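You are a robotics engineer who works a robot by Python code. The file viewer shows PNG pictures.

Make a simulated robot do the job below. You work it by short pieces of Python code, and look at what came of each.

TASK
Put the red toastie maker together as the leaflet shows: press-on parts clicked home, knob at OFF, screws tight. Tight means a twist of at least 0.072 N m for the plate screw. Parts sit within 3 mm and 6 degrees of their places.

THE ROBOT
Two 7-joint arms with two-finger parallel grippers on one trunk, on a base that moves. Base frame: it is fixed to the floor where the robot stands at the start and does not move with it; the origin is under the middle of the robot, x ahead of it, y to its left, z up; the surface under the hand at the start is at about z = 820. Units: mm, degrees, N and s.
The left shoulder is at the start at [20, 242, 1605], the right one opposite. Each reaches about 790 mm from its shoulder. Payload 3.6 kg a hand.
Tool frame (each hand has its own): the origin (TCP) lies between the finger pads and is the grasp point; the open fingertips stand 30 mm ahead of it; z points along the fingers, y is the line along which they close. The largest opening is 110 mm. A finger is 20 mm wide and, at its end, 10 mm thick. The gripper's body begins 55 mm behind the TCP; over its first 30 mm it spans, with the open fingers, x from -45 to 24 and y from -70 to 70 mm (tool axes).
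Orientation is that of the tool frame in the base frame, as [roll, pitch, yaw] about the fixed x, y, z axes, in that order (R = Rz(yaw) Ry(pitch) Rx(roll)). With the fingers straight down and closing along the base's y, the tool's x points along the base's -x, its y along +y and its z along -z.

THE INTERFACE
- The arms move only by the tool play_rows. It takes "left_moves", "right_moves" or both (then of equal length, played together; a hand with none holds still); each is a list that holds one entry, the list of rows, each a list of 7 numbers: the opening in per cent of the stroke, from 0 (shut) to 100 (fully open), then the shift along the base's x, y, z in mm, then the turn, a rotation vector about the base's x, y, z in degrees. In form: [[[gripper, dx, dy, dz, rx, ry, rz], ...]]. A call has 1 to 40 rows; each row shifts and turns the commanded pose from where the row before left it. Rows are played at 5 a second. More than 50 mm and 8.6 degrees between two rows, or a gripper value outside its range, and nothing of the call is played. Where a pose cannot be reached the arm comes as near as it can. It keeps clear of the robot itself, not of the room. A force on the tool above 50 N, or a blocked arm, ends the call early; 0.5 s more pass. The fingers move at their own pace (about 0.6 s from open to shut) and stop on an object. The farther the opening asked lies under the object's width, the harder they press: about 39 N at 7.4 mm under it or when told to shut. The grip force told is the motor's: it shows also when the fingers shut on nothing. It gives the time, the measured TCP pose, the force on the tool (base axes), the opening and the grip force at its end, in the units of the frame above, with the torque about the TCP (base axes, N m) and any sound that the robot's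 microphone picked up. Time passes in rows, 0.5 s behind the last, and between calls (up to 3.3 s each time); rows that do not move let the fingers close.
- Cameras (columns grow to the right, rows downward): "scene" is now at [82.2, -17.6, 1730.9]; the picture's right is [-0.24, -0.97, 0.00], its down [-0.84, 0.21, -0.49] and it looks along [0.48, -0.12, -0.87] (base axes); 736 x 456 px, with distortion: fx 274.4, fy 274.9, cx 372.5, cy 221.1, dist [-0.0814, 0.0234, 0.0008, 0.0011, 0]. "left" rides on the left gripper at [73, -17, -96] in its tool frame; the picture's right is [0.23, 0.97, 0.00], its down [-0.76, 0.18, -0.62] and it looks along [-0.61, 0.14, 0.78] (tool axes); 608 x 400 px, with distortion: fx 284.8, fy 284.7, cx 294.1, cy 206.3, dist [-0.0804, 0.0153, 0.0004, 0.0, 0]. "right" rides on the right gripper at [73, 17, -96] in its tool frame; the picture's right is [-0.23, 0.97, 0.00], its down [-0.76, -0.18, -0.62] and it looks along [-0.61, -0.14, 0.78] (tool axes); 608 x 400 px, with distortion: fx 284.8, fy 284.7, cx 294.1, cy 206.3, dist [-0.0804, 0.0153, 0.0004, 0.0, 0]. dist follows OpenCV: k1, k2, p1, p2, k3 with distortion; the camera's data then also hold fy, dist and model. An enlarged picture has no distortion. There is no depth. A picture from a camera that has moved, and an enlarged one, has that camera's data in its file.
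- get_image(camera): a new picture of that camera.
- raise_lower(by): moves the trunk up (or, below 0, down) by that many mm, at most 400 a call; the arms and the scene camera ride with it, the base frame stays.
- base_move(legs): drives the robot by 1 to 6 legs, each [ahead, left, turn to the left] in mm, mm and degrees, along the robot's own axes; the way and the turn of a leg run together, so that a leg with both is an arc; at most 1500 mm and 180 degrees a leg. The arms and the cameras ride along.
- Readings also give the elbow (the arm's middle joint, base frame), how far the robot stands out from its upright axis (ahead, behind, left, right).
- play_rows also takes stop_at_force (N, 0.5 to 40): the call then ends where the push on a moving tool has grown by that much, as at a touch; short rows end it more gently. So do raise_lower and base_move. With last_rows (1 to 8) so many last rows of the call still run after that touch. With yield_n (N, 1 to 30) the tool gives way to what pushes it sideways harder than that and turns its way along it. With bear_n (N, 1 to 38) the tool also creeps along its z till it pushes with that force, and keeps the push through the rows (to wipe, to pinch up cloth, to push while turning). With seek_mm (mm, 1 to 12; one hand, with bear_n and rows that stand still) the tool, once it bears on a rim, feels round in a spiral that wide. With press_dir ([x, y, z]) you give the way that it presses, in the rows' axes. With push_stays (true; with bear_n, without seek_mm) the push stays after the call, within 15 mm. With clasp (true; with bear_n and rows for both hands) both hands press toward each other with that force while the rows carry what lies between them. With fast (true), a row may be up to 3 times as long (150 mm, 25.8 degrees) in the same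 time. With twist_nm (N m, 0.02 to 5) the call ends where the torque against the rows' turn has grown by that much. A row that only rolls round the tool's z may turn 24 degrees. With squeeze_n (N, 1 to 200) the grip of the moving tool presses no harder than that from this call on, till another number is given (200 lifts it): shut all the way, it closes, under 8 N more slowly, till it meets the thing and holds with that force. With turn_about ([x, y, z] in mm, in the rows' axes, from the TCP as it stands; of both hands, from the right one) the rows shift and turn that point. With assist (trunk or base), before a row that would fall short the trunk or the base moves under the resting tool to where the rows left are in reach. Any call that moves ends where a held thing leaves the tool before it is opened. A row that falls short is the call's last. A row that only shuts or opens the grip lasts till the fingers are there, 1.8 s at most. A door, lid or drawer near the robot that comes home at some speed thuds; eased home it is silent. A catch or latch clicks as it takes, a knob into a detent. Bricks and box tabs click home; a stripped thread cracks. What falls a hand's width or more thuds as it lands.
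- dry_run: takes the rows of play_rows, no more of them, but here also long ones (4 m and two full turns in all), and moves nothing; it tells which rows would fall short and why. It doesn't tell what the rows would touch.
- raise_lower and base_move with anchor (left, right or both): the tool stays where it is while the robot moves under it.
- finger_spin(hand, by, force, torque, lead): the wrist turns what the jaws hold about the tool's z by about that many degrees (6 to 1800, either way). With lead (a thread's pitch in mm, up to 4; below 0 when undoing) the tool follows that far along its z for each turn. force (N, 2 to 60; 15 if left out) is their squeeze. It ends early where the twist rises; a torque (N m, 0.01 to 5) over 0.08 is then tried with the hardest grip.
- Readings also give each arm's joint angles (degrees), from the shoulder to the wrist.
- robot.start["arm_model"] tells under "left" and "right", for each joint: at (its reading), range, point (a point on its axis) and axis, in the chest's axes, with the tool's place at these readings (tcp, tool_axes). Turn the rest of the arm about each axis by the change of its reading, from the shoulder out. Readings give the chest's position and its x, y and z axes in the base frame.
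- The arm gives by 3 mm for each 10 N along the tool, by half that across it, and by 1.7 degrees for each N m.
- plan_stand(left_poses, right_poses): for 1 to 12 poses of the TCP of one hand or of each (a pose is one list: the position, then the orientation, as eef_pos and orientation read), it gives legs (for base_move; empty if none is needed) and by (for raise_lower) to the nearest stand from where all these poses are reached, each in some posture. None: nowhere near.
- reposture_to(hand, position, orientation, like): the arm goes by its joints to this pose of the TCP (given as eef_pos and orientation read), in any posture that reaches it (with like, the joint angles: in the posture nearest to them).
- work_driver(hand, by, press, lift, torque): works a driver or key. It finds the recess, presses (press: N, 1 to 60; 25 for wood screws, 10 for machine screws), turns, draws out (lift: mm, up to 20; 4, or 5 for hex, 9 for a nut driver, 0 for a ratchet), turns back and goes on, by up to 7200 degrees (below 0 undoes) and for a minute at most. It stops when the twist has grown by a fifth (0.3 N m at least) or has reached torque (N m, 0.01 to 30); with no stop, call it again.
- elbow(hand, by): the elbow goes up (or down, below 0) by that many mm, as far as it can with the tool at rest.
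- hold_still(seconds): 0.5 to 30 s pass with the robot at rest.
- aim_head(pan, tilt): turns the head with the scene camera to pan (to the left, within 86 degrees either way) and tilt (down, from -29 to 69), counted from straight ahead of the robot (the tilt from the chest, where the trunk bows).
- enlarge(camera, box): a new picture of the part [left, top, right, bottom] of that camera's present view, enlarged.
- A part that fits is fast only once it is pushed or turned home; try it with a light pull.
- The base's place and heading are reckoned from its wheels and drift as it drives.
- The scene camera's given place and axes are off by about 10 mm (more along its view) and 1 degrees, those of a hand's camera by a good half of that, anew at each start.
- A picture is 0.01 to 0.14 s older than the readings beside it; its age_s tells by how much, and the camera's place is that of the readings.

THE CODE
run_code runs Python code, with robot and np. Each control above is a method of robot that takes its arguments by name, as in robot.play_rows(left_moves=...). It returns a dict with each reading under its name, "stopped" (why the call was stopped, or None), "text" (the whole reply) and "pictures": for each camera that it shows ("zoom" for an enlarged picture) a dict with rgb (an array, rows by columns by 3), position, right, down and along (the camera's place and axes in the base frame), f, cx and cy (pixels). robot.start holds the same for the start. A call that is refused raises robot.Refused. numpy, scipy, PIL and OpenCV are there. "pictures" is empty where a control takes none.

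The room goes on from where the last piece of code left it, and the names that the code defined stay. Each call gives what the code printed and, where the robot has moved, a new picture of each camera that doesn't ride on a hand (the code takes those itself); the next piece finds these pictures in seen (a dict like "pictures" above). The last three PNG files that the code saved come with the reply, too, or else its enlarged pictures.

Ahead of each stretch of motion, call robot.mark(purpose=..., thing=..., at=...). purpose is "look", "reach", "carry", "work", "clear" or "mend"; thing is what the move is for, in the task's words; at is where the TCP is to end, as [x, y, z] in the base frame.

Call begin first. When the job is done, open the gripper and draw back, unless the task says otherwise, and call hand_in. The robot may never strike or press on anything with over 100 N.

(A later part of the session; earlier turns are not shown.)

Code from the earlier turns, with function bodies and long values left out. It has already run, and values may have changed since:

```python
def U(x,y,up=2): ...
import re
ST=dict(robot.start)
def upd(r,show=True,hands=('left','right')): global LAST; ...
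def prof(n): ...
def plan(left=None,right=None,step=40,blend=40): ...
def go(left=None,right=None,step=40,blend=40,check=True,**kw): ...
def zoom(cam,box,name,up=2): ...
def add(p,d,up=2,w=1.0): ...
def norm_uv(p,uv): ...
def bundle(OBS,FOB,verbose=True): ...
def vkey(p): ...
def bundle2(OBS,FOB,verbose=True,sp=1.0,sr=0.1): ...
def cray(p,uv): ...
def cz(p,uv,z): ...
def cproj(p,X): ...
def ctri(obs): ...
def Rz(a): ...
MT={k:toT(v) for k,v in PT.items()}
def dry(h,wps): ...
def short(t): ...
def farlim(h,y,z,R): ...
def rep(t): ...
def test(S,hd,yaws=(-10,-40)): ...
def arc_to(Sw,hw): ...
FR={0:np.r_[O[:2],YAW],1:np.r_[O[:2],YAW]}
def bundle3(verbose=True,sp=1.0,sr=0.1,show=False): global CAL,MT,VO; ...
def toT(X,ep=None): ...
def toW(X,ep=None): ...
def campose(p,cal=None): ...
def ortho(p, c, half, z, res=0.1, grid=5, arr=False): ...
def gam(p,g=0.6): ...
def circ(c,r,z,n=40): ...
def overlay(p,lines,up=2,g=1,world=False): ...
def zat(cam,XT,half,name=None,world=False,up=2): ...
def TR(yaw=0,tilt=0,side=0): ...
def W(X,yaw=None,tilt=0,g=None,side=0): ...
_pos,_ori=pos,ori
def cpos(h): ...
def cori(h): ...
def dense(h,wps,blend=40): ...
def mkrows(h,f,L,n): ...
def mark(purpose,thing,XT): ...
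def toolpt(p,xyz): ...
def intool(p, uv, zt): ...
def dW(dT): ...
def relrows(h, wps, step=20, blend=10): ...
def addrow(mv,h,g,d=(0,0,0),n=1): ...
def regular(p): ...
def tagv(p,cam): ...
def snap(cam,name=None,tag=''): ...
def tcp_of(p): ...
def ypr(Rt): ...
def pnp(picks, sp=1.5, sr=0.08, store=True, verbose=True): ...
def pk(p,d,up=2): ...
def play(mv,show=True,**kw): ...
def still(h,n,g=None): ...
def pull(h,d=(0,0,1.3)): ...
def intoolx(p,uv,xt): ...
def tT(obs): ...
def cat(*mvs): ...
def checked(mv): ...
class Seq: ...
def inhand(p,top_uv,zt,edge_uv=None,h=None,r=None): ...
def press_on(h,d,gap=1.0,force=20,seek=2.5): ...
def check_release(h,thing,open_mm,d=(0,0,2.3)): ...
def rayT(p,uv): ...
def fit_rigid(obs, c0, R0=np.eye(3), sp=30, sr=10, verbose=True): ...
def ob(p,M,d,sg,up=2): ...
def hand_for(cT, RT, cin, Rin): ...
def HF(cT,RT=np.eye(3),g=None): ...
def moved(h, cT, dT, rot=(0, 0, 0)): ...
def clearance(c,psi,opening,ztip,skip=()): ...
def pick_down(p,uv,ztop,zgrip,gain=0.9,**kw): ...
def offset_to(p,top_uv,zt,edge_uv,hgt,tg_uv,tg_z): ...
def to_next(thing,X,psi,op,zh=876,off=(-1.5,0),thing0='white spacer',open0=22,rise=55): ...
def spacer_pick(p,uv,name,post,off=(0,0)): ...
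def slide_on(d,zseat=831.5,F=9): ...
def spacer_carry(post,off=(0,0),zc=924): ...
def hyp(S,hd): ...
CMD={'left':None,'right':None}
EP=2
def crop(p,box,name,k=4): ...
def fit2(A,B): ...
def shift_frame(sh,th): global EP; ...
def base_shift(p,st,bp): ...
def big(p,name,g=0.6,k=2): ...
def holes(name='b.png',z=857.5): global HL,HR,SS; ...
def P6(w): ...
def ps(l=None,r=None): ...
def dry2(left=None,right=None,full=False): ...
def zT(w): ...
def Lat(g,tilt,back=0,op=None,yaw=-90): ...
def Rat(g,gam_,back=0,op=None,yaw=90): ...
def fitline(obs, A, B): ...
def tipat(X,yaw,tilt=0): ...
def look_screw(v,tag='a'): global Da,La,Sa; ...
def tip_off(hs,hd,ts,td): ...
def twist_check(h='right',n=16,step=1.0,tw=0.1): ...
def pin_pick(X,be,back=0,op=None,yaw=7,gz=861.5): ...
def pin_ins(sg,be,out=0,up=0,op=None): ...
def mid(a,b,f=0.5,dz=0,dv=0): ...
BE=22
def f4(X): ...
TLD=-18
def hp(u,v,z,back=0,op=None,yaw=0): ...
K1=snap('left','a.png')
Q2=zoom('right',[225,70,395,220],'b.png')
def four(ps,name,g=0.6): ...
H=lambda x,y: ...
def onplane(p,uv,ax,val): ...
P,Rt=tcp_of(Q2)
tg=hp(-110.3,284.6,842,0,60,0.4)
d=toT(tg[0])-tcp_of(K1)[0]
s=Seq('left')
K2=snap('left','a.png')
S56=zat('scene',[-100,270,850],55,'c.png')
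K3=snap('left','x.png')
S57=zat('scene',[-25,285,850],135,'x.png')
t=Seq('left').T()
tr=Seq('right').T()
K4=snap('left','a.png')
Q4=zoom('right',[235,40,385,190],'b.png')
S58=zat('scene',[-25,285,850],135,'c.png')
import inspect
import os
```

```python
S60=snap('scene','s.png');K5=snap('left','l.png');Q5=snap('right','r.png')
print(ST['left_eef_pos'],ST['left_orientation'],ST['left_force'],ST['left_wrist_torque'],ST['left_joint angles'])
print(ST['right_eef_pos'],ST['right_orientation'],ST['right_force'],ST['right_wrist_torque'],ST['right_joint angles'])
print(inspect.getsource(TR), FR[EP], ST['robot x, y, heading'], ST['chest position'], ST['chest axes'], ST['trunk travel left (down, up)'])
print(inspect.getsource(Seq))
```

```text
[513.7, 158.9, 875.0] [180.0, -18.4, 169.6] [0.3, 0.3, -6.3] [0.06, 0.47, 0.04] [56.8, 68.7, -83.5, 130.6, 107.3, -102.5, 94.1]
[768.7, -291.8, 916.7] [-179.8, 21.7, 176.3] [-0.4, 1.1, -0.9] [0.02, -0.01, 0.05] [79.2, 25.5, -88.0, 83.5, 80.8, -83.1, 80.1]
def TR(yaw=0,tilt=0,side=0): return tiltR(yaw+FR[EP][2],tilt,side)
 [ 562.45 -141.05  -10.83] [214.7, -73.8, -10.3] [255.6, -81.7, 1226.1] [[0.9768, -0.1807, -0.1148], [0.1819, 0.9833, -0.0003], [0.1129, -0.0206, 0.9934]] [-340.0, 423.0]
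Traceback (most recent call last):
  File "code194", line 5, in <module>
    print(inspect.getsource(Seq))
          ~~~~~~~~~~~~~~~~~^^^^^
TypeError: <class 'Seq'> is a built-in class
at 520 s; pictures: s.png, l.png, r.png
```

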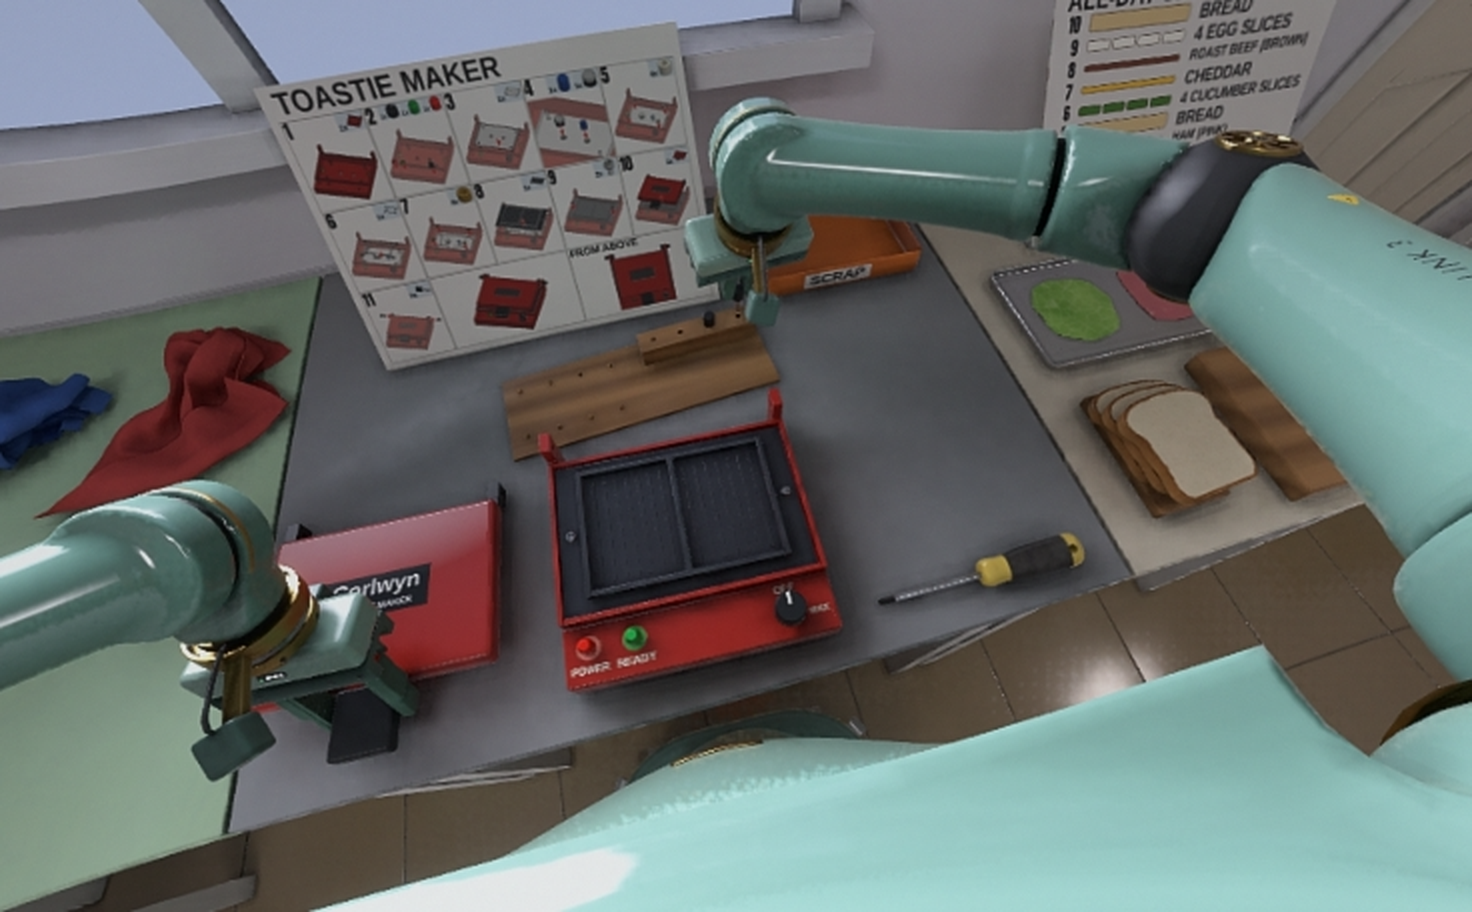

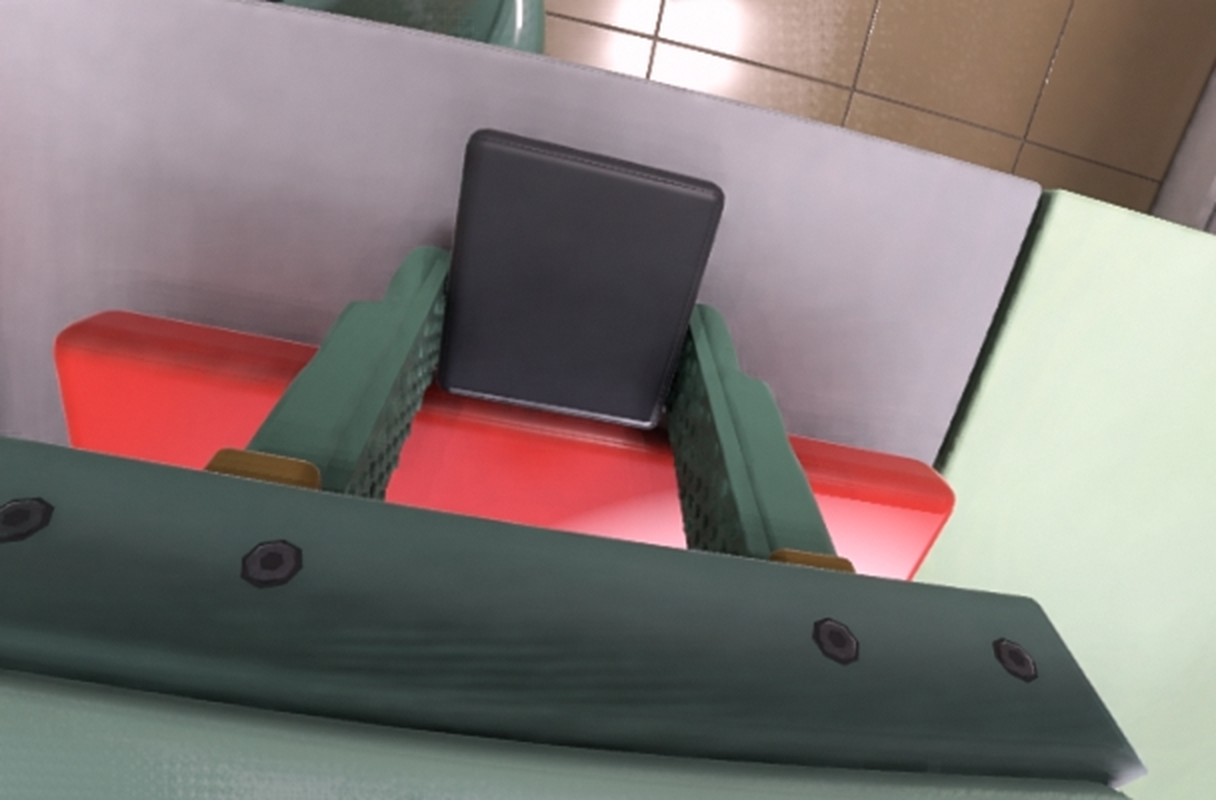

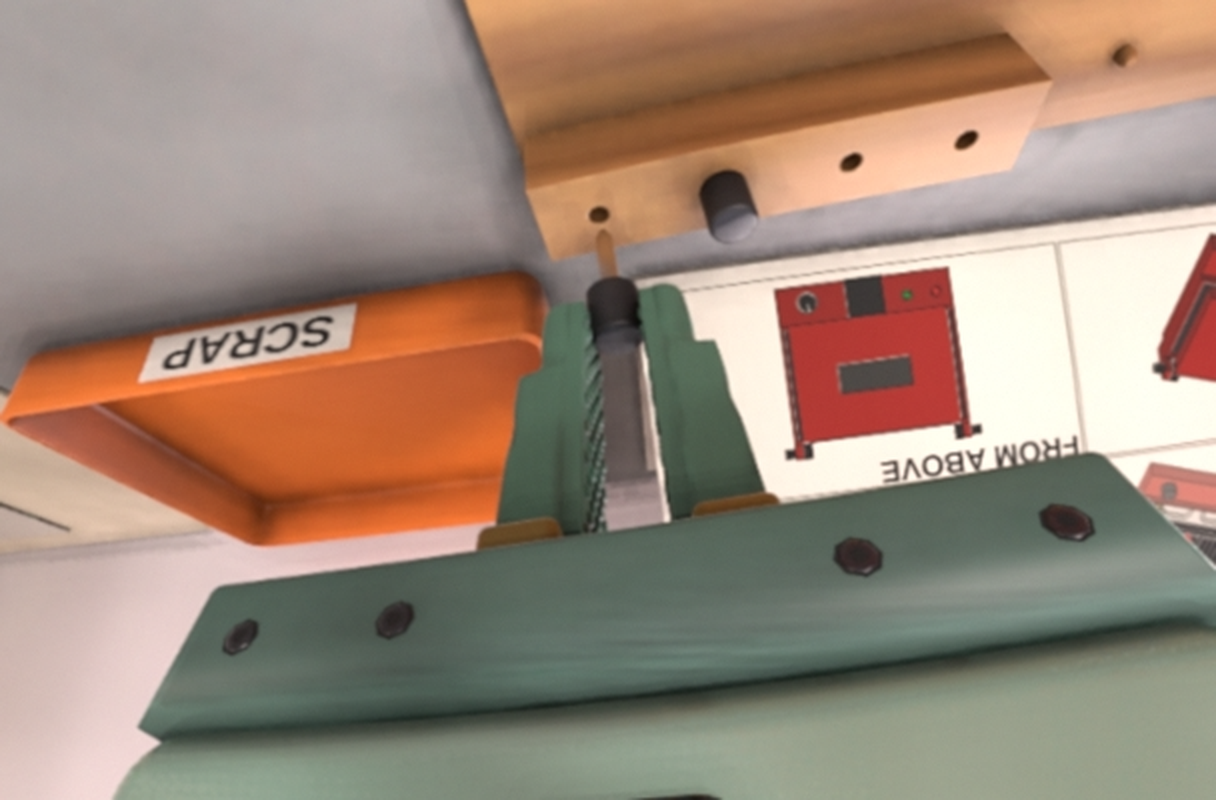

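```python
def hq(u,v,z,t,back=0,op=None,yaw=0): R=TR(yaw,t);return (toW([u,v,z])-R[:,2]*(16+back),R,None if op is None else op/1.1)
print('patch now',toT(_pos('left')+_ori('left')[:,2]*16), 'z axis',_ori('left')[:,2]@Rz(FR[EP][2]))
for t in (0,10,20,28,40):
    L=[hq(-109,285,859,t),hq(-109,285,925,t),hq(-93,0,925,t),hq(-93,0,884,t)]
    Rr=[pin_ins(-1,BE,50),pin_ins(-1,BE,0)]
    print(t,'lid only',ps(L),'| +right pin',ps(L,Rr),'| +left pin',ps(L+[pin_pick(MT['p1'],BE),pin_ins(1,BE,40),pin_ins(1,BE,0)],Rr))
print(ps([pin_pick(MT['p1'],BE),pin_ins(1,BE,40),pin_ins(1,BE,0)],Rr))
print(robot.start['arm_model']['left'])
print(ST['stands out'])
```

```text
patch now [-109.3   285.41  859.82] z axis [-0.32 -0.   -0.95]
0 lid only ([], 100.0) | +right pin ([[-75.0, -75.0, 0.0]], -100.0) | +left pin ([[-150.0, -75.0, 0.0], [0.0, 0.0, -15.0]], -300.0)
10 lid only ([], 100.0) | +right pin ([[-75.0, 75.0, 0.0], [0.0, 0.0, 15.0]], -100.0) | +left pin ([[-150.0, -75.0, 0.0], [0.0, 0.0, -15.0]], -300.0)
20 lid only ([], 200.0) | +right pin ([[-75.0, -75.0, 0.0], [0.0, 0.0, 15.0]], 0.0) | +left pin ([[-150.0, -150.0, 0.0]], -300.0)
28 lid only ([], 200.0) | +right pin ([[-75.0, -75.0, 0.0], [0.0, 0.0, 15.0]], 0.0) | +left pin (None, None)
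40 lid only ([], 200.0) | +right pin ([[-75.0, -150.0, 0.0], [0.0, 0.0, 15.0]], 0.0) | +left pin (None, None)
([[75.0, -75.0, 0.0]], 0.0)
{'at': [-0.41, -2.18, -34.49, 95.07, 37.79, -118.13, 74.14], 'range': [[-66.0, 170.0], [-23.0, 147.0], [-147.0, 147.0], [2.0, 144.0], [-164.0, 164.0], [-164.0, 164.0], [-172.0, 172.0]], 'point': [[19.6, 173.8, 0.2], [19.6, 241.8, 0.2], [19.0, 238.2, -93.3], [41.5, 213.4, -311.1], [119.2, 159.2, -330.5], [280.1, 49.5, -310.1], [280.1, 49.5, -365.1]], 'axis': [[0.0, -1.0, 0.0], [1.0, 0.0, -0.0069], [0.0069, 0.0381, 0.9993], [-0.5661, -0.8236, 0.0353], [-0.8217, 0.5603, -0.1041], [-0.8334, -0.2367, 0.4995], [-0.0008, 0.0001, 1.0]], 'slides': [False, False, False, False, False, False, False], 'tcp': [280.3, 49.5, -500.1], 'tool_axes': [[-1.0, -0.0001, -0.0008], [-0.0001, 1.0, -0.0001], [0.0008, -0.0001, -1.0]]}
[607.0, 309.0, 587.0, 415.0]
at 520 s; pictures: scene
```

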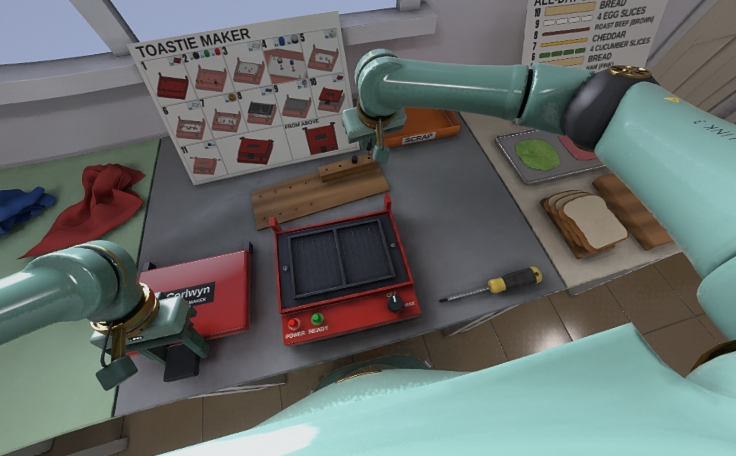

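```python
from PIL import Image
def crop(p,box,k=6):
    im=Image.fromarray(p['rgb']).crop(box);return im.resize((im.width*k,im.height*k),Image.BICUBIC)
a=crop(S57,(120,225,270,390));b=crop(S60,(120,225,270,390))
im=Image.new('RGB',(a.width*2,a.height));im.paste(a,(0,0));im.paste(b,(a.width,0));im.save('a.png')
Z=zat('scene',[-10,200,840],110,'b.png')
a=crop(K3,(0,0,608,400),1);b=crop(K5,(0,0,608,400),1)
im=Image.new('RGB',(a.width*2,a.height));im.paste(a,(0,0));im.paste(b,(a.width,0));im.resize((1824,600)).save('c.png')
```

```text
at 520 s; pictures: a.png, b.png, c.png
```

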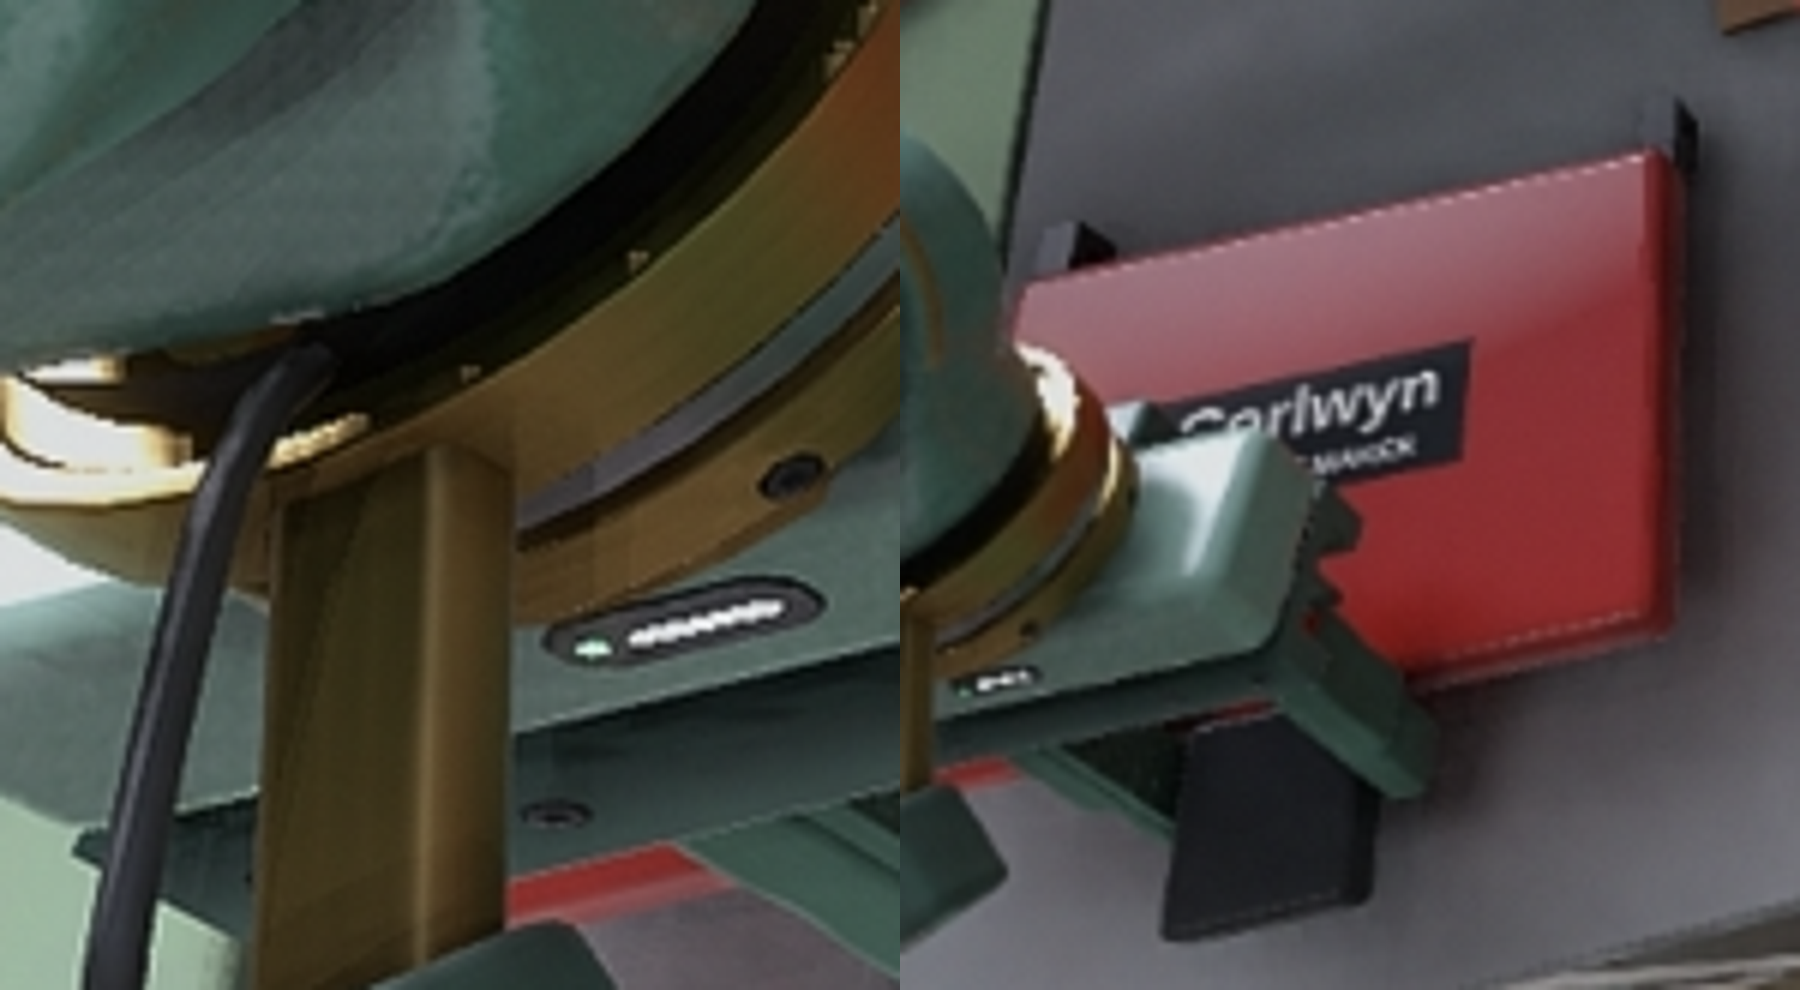

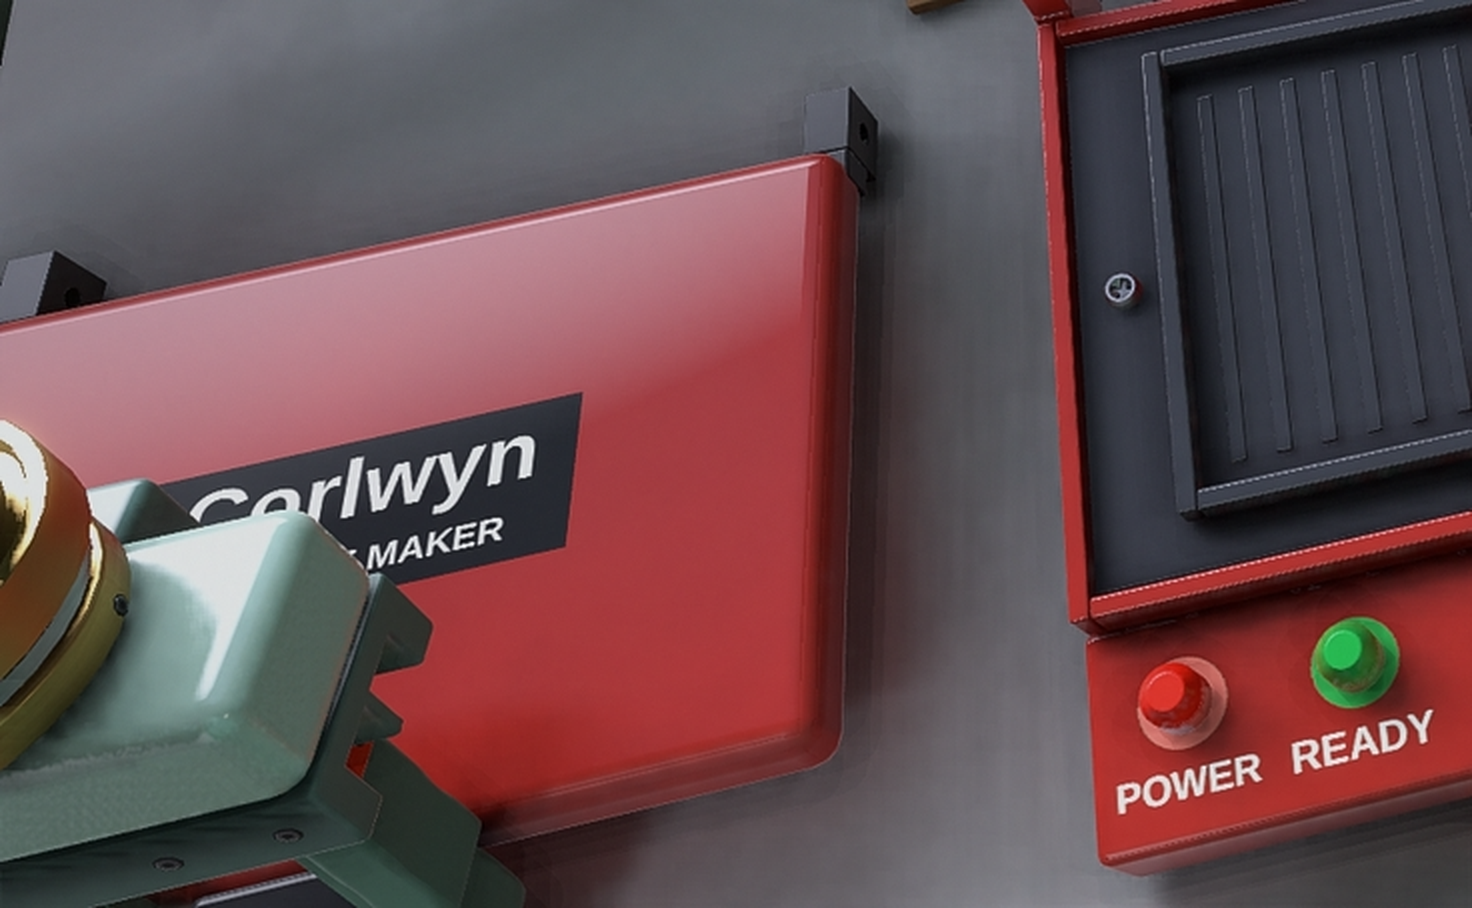

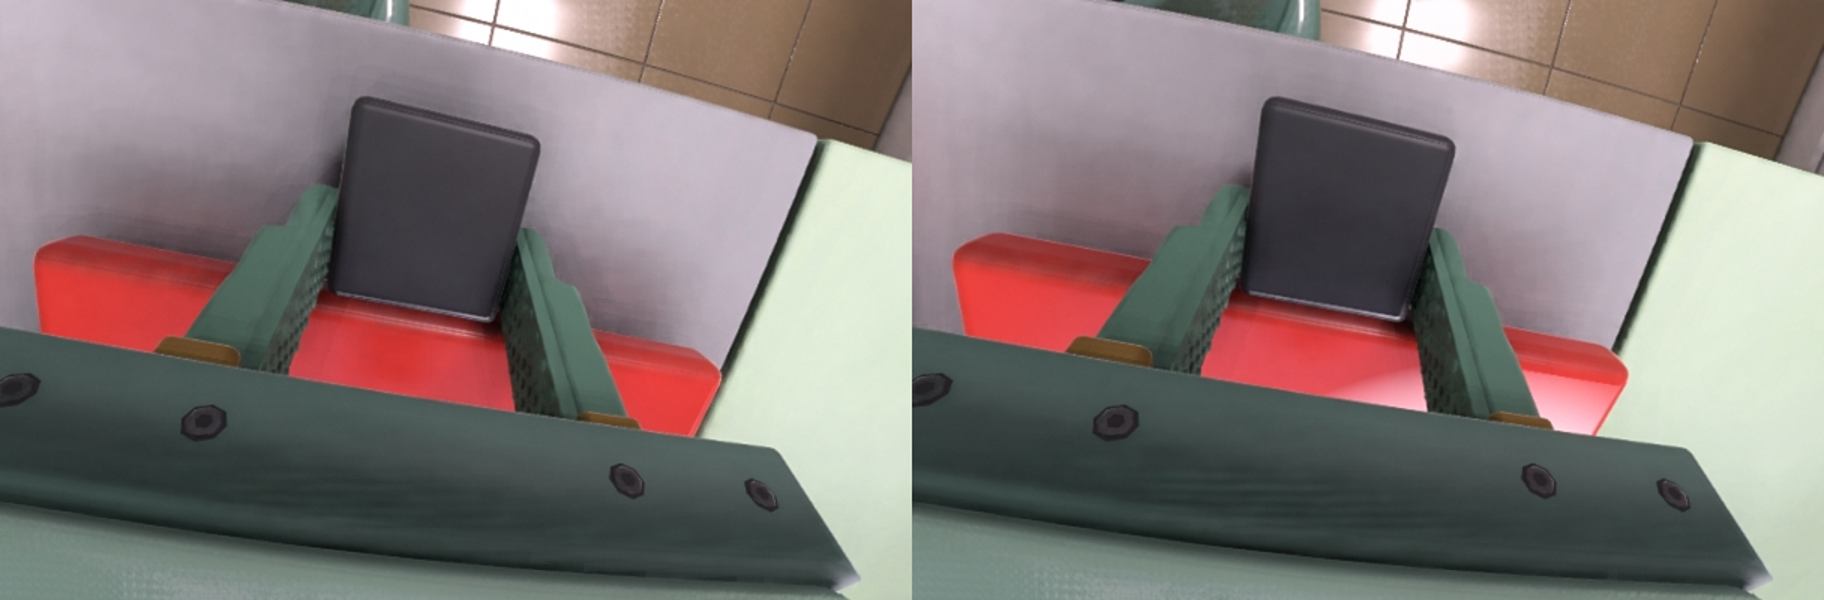

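```python
Rr=[pin_ins(-1,BE,50),pin_ins(-1,BE,0)]
print('ins both',ps([pin_ins(1,BE,40),pin_ins(1,BE,0)],Rr))
for be in (22,35,45):
  for yw in (7,-15,-30,-45,-60):
    print(be,yw,ps([pin_pick(MT['p1'],be,yaw=yw),pin_pick(MT['p1'],be,35,yaw=yw)]),ps([pin_pick(MT['p1'],be,yaw=yw),pin_ins(1,be,40),pin_ins(1,be,0)],Rr))
print(dry2(left=[hq(-109,285,860,0),hq(-109,285,860,22)],full=True))
print(dry2(left=[hq(-109,285,925,-18),hq(-93,0,925,-18),hq(-93,0,925,22)],full=True))
```

```text
ins both ([], -100.0)
22 7 ([[75.0, -75.0, 0.0]], 0.0) ([[75.0, -75.0, 0.0]], 0.0)
22 -15 ([], -200.0) ([], -200.0)
22 -30 ([], -200.0) ([], -200.0)
22 -45 ([], -200.0) ([], -200.0)
22 -60 ([[75.0, -75.0, 0.0]], 0.0) ([[75.0, -75.0, 0.0]], 0.0)
35 7 ([], -200.0) ([], -200.0)
35 -15 ([[75.0, 0.0, 0.0]], 0.0) ([[75.0, 0.0, 0.0]], 0.0)
35 -30 ([[75.0, 0.0, 0.0]], 0.0) ([[75.0, 0.0, 0.0]], 0.0)
35 -45 ([[75.0, 0.0, 0.0]], 0.0) ([[75.0, 0.0, 0.0]], 0.0)
35 -60 ([[75.0, 0.0, 0.0]], 0.0) ([[75.0, 0.0, 0.0]], 0.0)
45 7 ([], -200.0) ([], -200.0)
45 -15 ([[75.0, 0.0, 0.0]], 0.0) ([[75.0, 0.0, 0.0]], 0.0)
45 -30 ([[0.0, -75.0, 0.0]], 0.0) ([[75.0, 0.0, 0.0]], 0.0)
45 -45 ([[75.0, 0.0, 0.0]], 0.0) ([[75.0, 0.0, 0.0]], 0.0)
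45 -60 ([], -100.0) ([], -100.0)
left hand would fall short: row 2 (row 2: joint 4 at its end (1 is at the shoulder); short by 6.0 mm and 20.0 degrees; the last pose is in reach with the trunk moved by 50.0 mm; with assist the robot looks for a place from which the rows are in reach)
left hand would fall short: row 3 (row 3: the arm would meet the robot's body; short by 10.0 mm and 35.0 degrees; the last pose is in reach with the trunk moved by 200.0 mm; with assist the robot looks for a place from which the rows are in reach)
at 520 s; pictures: scene
```

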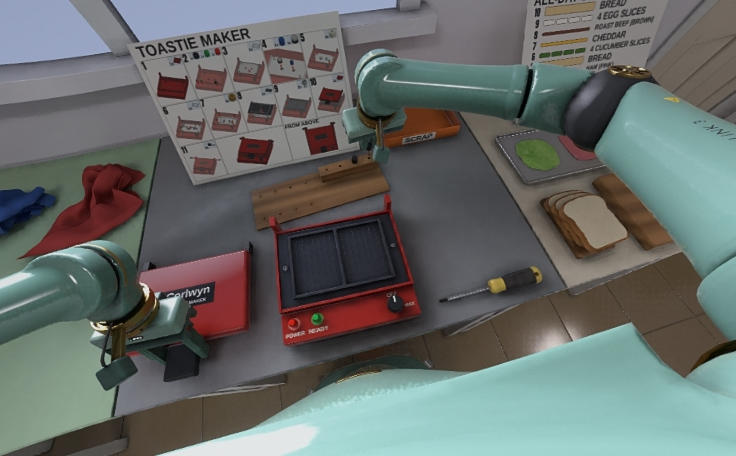

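```python
mark('mend','lid',toT(_pos('left')))
r=robot.raise_lower(by=200,anchor='left');upd(r)
CMD['left']=None;CMD['right']=None
print(toT(_pos('left')),toT(_pos('right')),ST['chest position'],ST['chest axes'],ST['head pan, tilt'],ST['robot x, y, heading'])
K6=snap('left','l.png');Q6=snap('right','r.png')
```

```text
t 523.4 stopped: None | 
  left [514.  158.  874.7] [180.  -18.4 169.5] F [ 0.3 -0.2 -5.8] T [ 0.02  0.46 -0.02] w 51.6 g 39.2 q [ 36.  47. -86.  89.  87. -79.  69.]
  right [ 769.8 -292.6 1118. ] [-179.8   21.7  176.3] F [-0.7  0.5 -0.1] T [ 0.02 -0.01 -0.02] w 12.3 g 39.1 q [ 64.  19. -70.  72.  75. -90.  69.]
[-103.79  284.62  874.7 ] [ 232.14 -109.88 1118.  ] [221.5, -73.6, 1426.0] [[0.9832, -0.1819, -0.0178], [0.1819, 0.9833, -0.0003], [0.0175, -0.0029, 0.9998]] [-13.7, 60.4] [214.7, -73.8, -10.3]
at 523 s; pictures: scene, l.png, r.png
```

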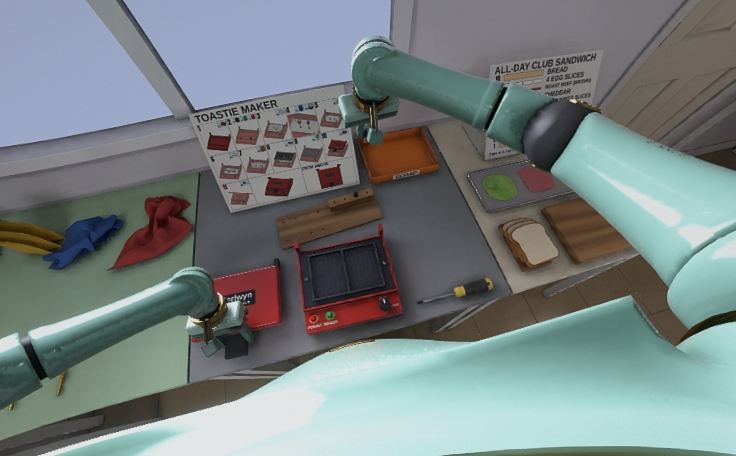

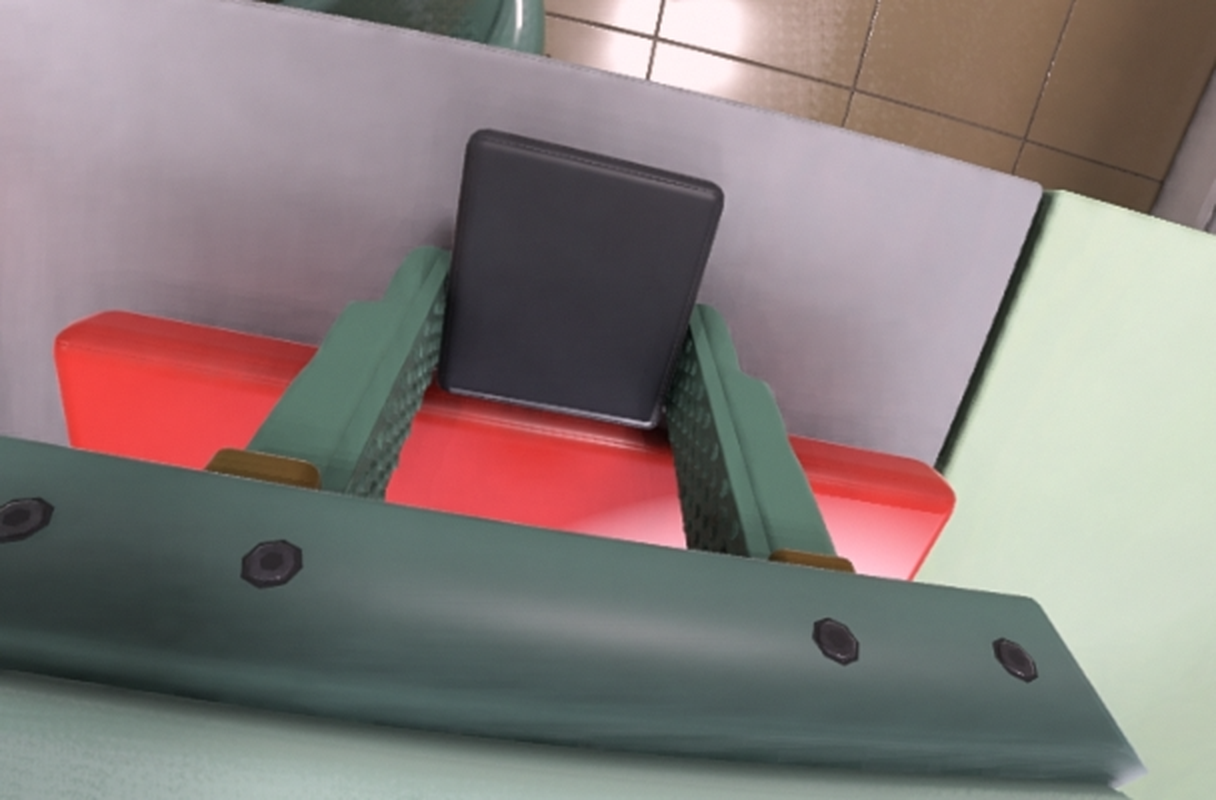

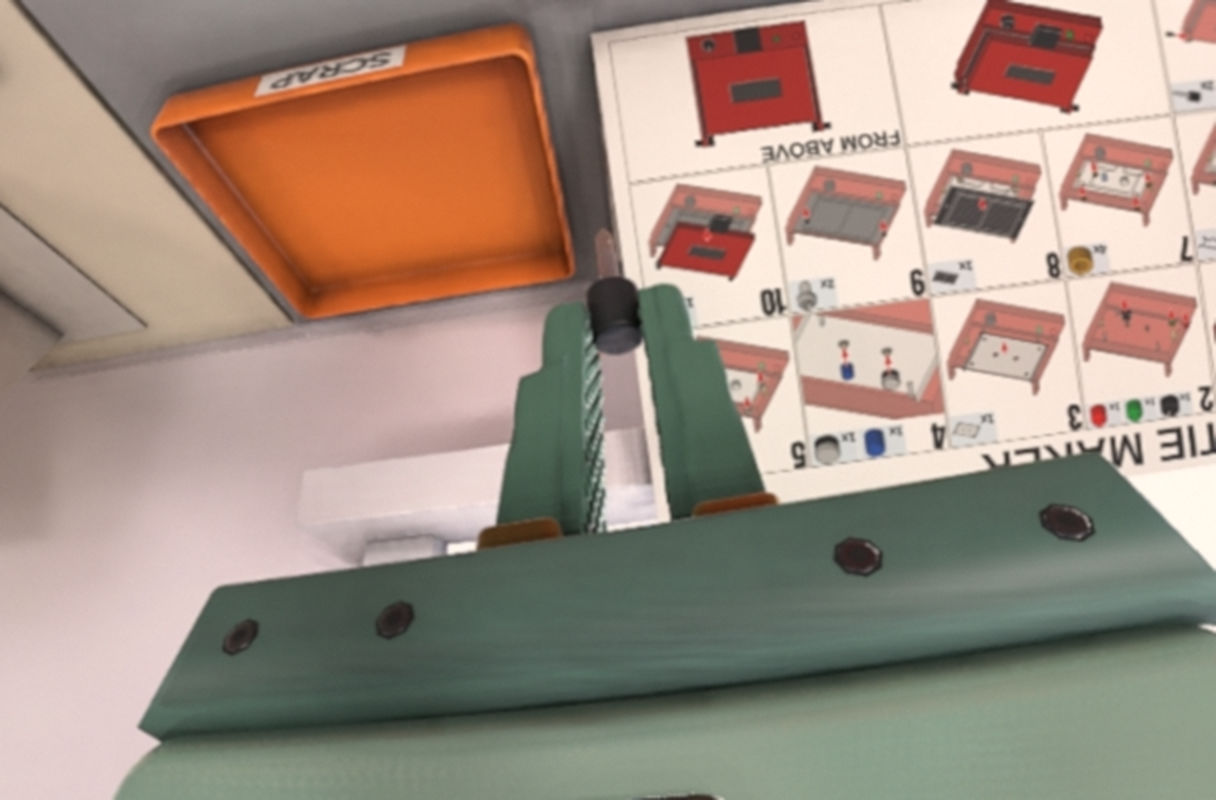

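```python
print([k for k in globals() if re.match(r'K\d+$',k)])
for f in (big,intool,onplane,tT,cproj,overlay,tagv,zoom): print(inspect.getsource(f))
big(K1,'a.png');big(K2,'b.png')
print(toT(K1['position']),toT(K2['position']))
```

```text
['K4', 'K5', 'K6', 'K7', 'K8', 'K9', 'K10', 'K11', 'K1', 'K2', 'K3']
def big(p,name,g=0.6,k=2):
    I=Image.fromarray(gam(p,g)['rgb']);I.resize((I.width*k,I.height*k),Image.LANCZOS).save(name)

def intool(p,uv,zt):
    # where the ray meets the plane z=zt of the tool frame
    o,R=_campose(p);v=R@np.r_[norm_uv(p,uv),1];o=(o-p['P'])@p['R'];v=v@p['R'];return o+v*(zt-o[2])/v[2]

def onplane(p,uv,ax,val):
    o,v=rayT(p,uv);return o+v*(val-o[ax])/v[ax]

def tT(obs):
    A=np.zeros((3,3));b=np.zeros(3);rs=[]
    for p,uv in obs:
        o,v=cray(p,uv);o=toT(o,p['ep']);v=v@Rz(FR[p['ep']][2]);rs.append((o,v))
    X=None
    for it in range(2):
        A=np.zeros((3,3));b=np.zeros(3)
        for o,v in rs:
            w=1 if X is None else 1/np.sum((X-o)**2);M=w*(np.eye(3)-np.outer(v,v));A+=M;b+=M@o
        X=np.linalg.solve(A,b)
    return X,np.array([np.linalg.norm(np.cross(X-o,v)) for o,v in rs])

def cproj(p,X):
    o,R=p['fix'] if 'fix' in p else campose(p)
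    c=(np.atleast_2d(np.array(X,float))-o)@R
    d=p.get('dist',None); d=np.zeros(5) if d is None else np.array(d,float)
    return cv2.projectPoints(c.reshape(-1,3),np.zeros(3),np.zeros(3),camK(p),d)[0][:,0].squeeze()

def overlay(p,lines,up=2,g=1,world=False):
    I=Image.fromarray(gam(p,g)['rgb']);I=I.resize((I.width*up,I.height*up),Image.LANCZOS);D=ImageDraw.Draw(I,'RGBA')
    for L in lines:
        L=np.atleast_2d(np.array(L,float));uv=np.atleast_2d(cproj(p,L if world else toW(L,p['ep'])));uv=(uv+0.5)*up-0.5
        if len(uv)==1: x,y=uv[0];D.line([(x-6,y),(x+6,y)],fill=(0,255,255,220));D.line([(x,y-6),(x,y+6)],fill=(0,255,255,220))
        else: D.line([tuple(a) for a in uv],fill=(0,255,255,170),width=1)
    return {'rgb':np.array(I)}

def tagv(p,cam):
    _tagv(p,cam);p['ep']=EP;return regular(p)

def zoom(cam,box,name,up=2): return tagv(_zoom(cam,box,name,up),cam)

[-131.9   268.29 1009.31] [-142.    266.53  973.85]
at 523 s; pictures: a.png, b.png
```

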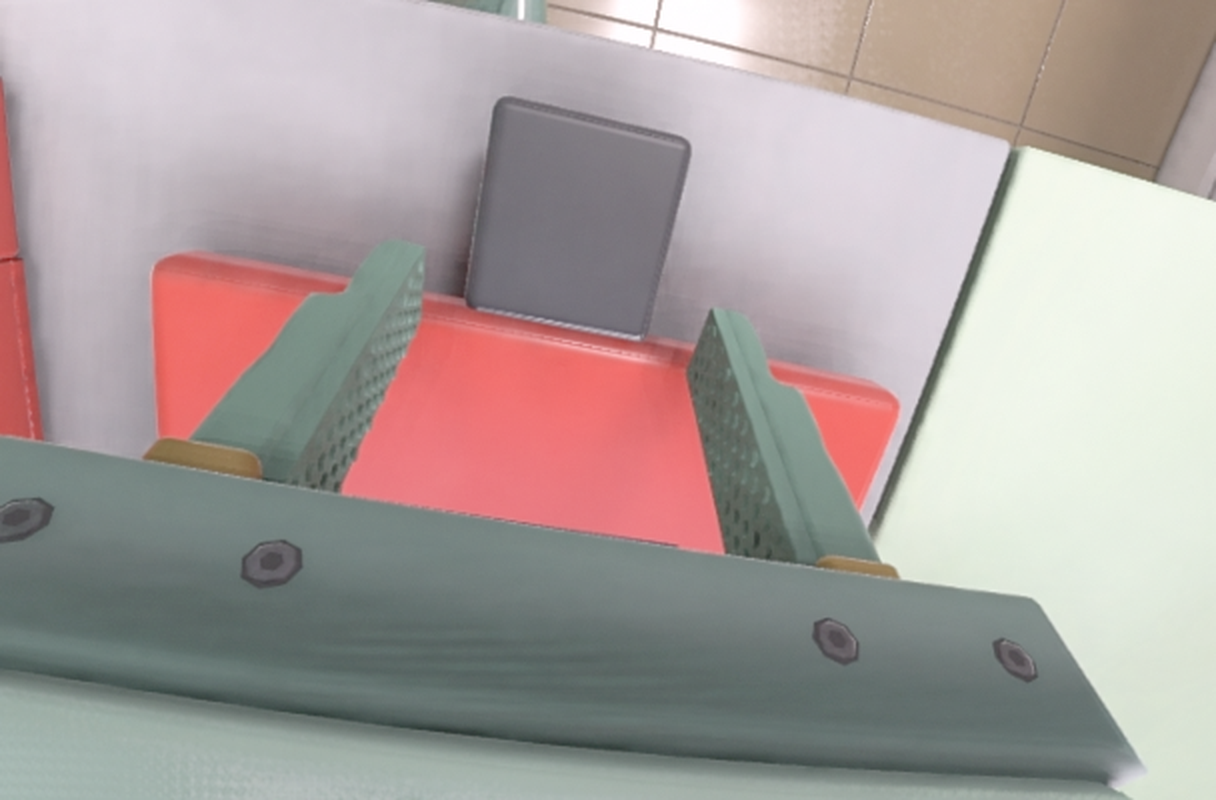

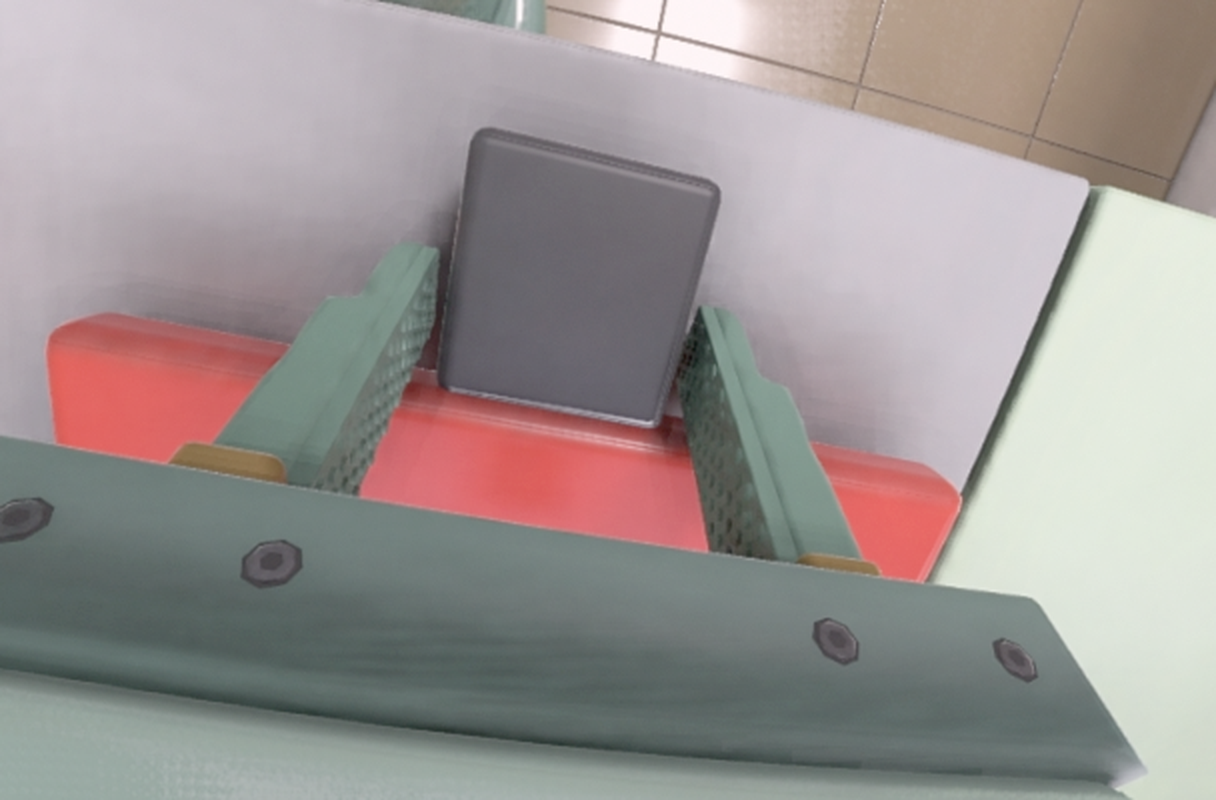

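```python
def tipq(u,v,z,t,op=None,yaw=0.4): R=TR(yaw,t);return (toW([u,v,z])-R[:,2]*30,R,None if op is None else op/1.1)
mark('mend','lid',[-112.5,285.25,855])
print(toT(cpos('left')),toT(_pos('left')))
s=Seq('left').path([W([-103.5,284.6,859.7],0.4,-18)],step=6).grip(60)
s.path([tipq(-107,285,829,0),tipq(-105.5,285.2,827.6,15),tipq(-101.3,285.2,827.1,22)],step=12,blend=5)
r=s.run()
print('tip centre',toT(_pos('left')+_ori('left')[:,2]*30))
K7=snap('left');big(K7,'l.png')
Z=zat('scene',[-40,240,840],130,'b.png')
```

```text
[-103.79  284.62  874.7 ] [-103.79  284.62  874.7 ]
rows 27
t 529.1 stopped: None | 
  left [503.4 162.9 853.3] [-179.7   22.1  169.7] F [-0.1  0.2 -0.5] T [0.   0.04 0.02] w 60.0 g 0.1 q [ 13.  54. -79. 102.  13. -55. 100.]
   T [-115.12  287.44  853.3 ] read-pred [-2.58  2.32 -1.62] [-0.29 -0.05  0.02] elbow [-283.45  478.1  1225.9 ]
tip centre [-103.83  287.39  825.5 ]
at 529 s; pictures: scene, l.png, b.png
```

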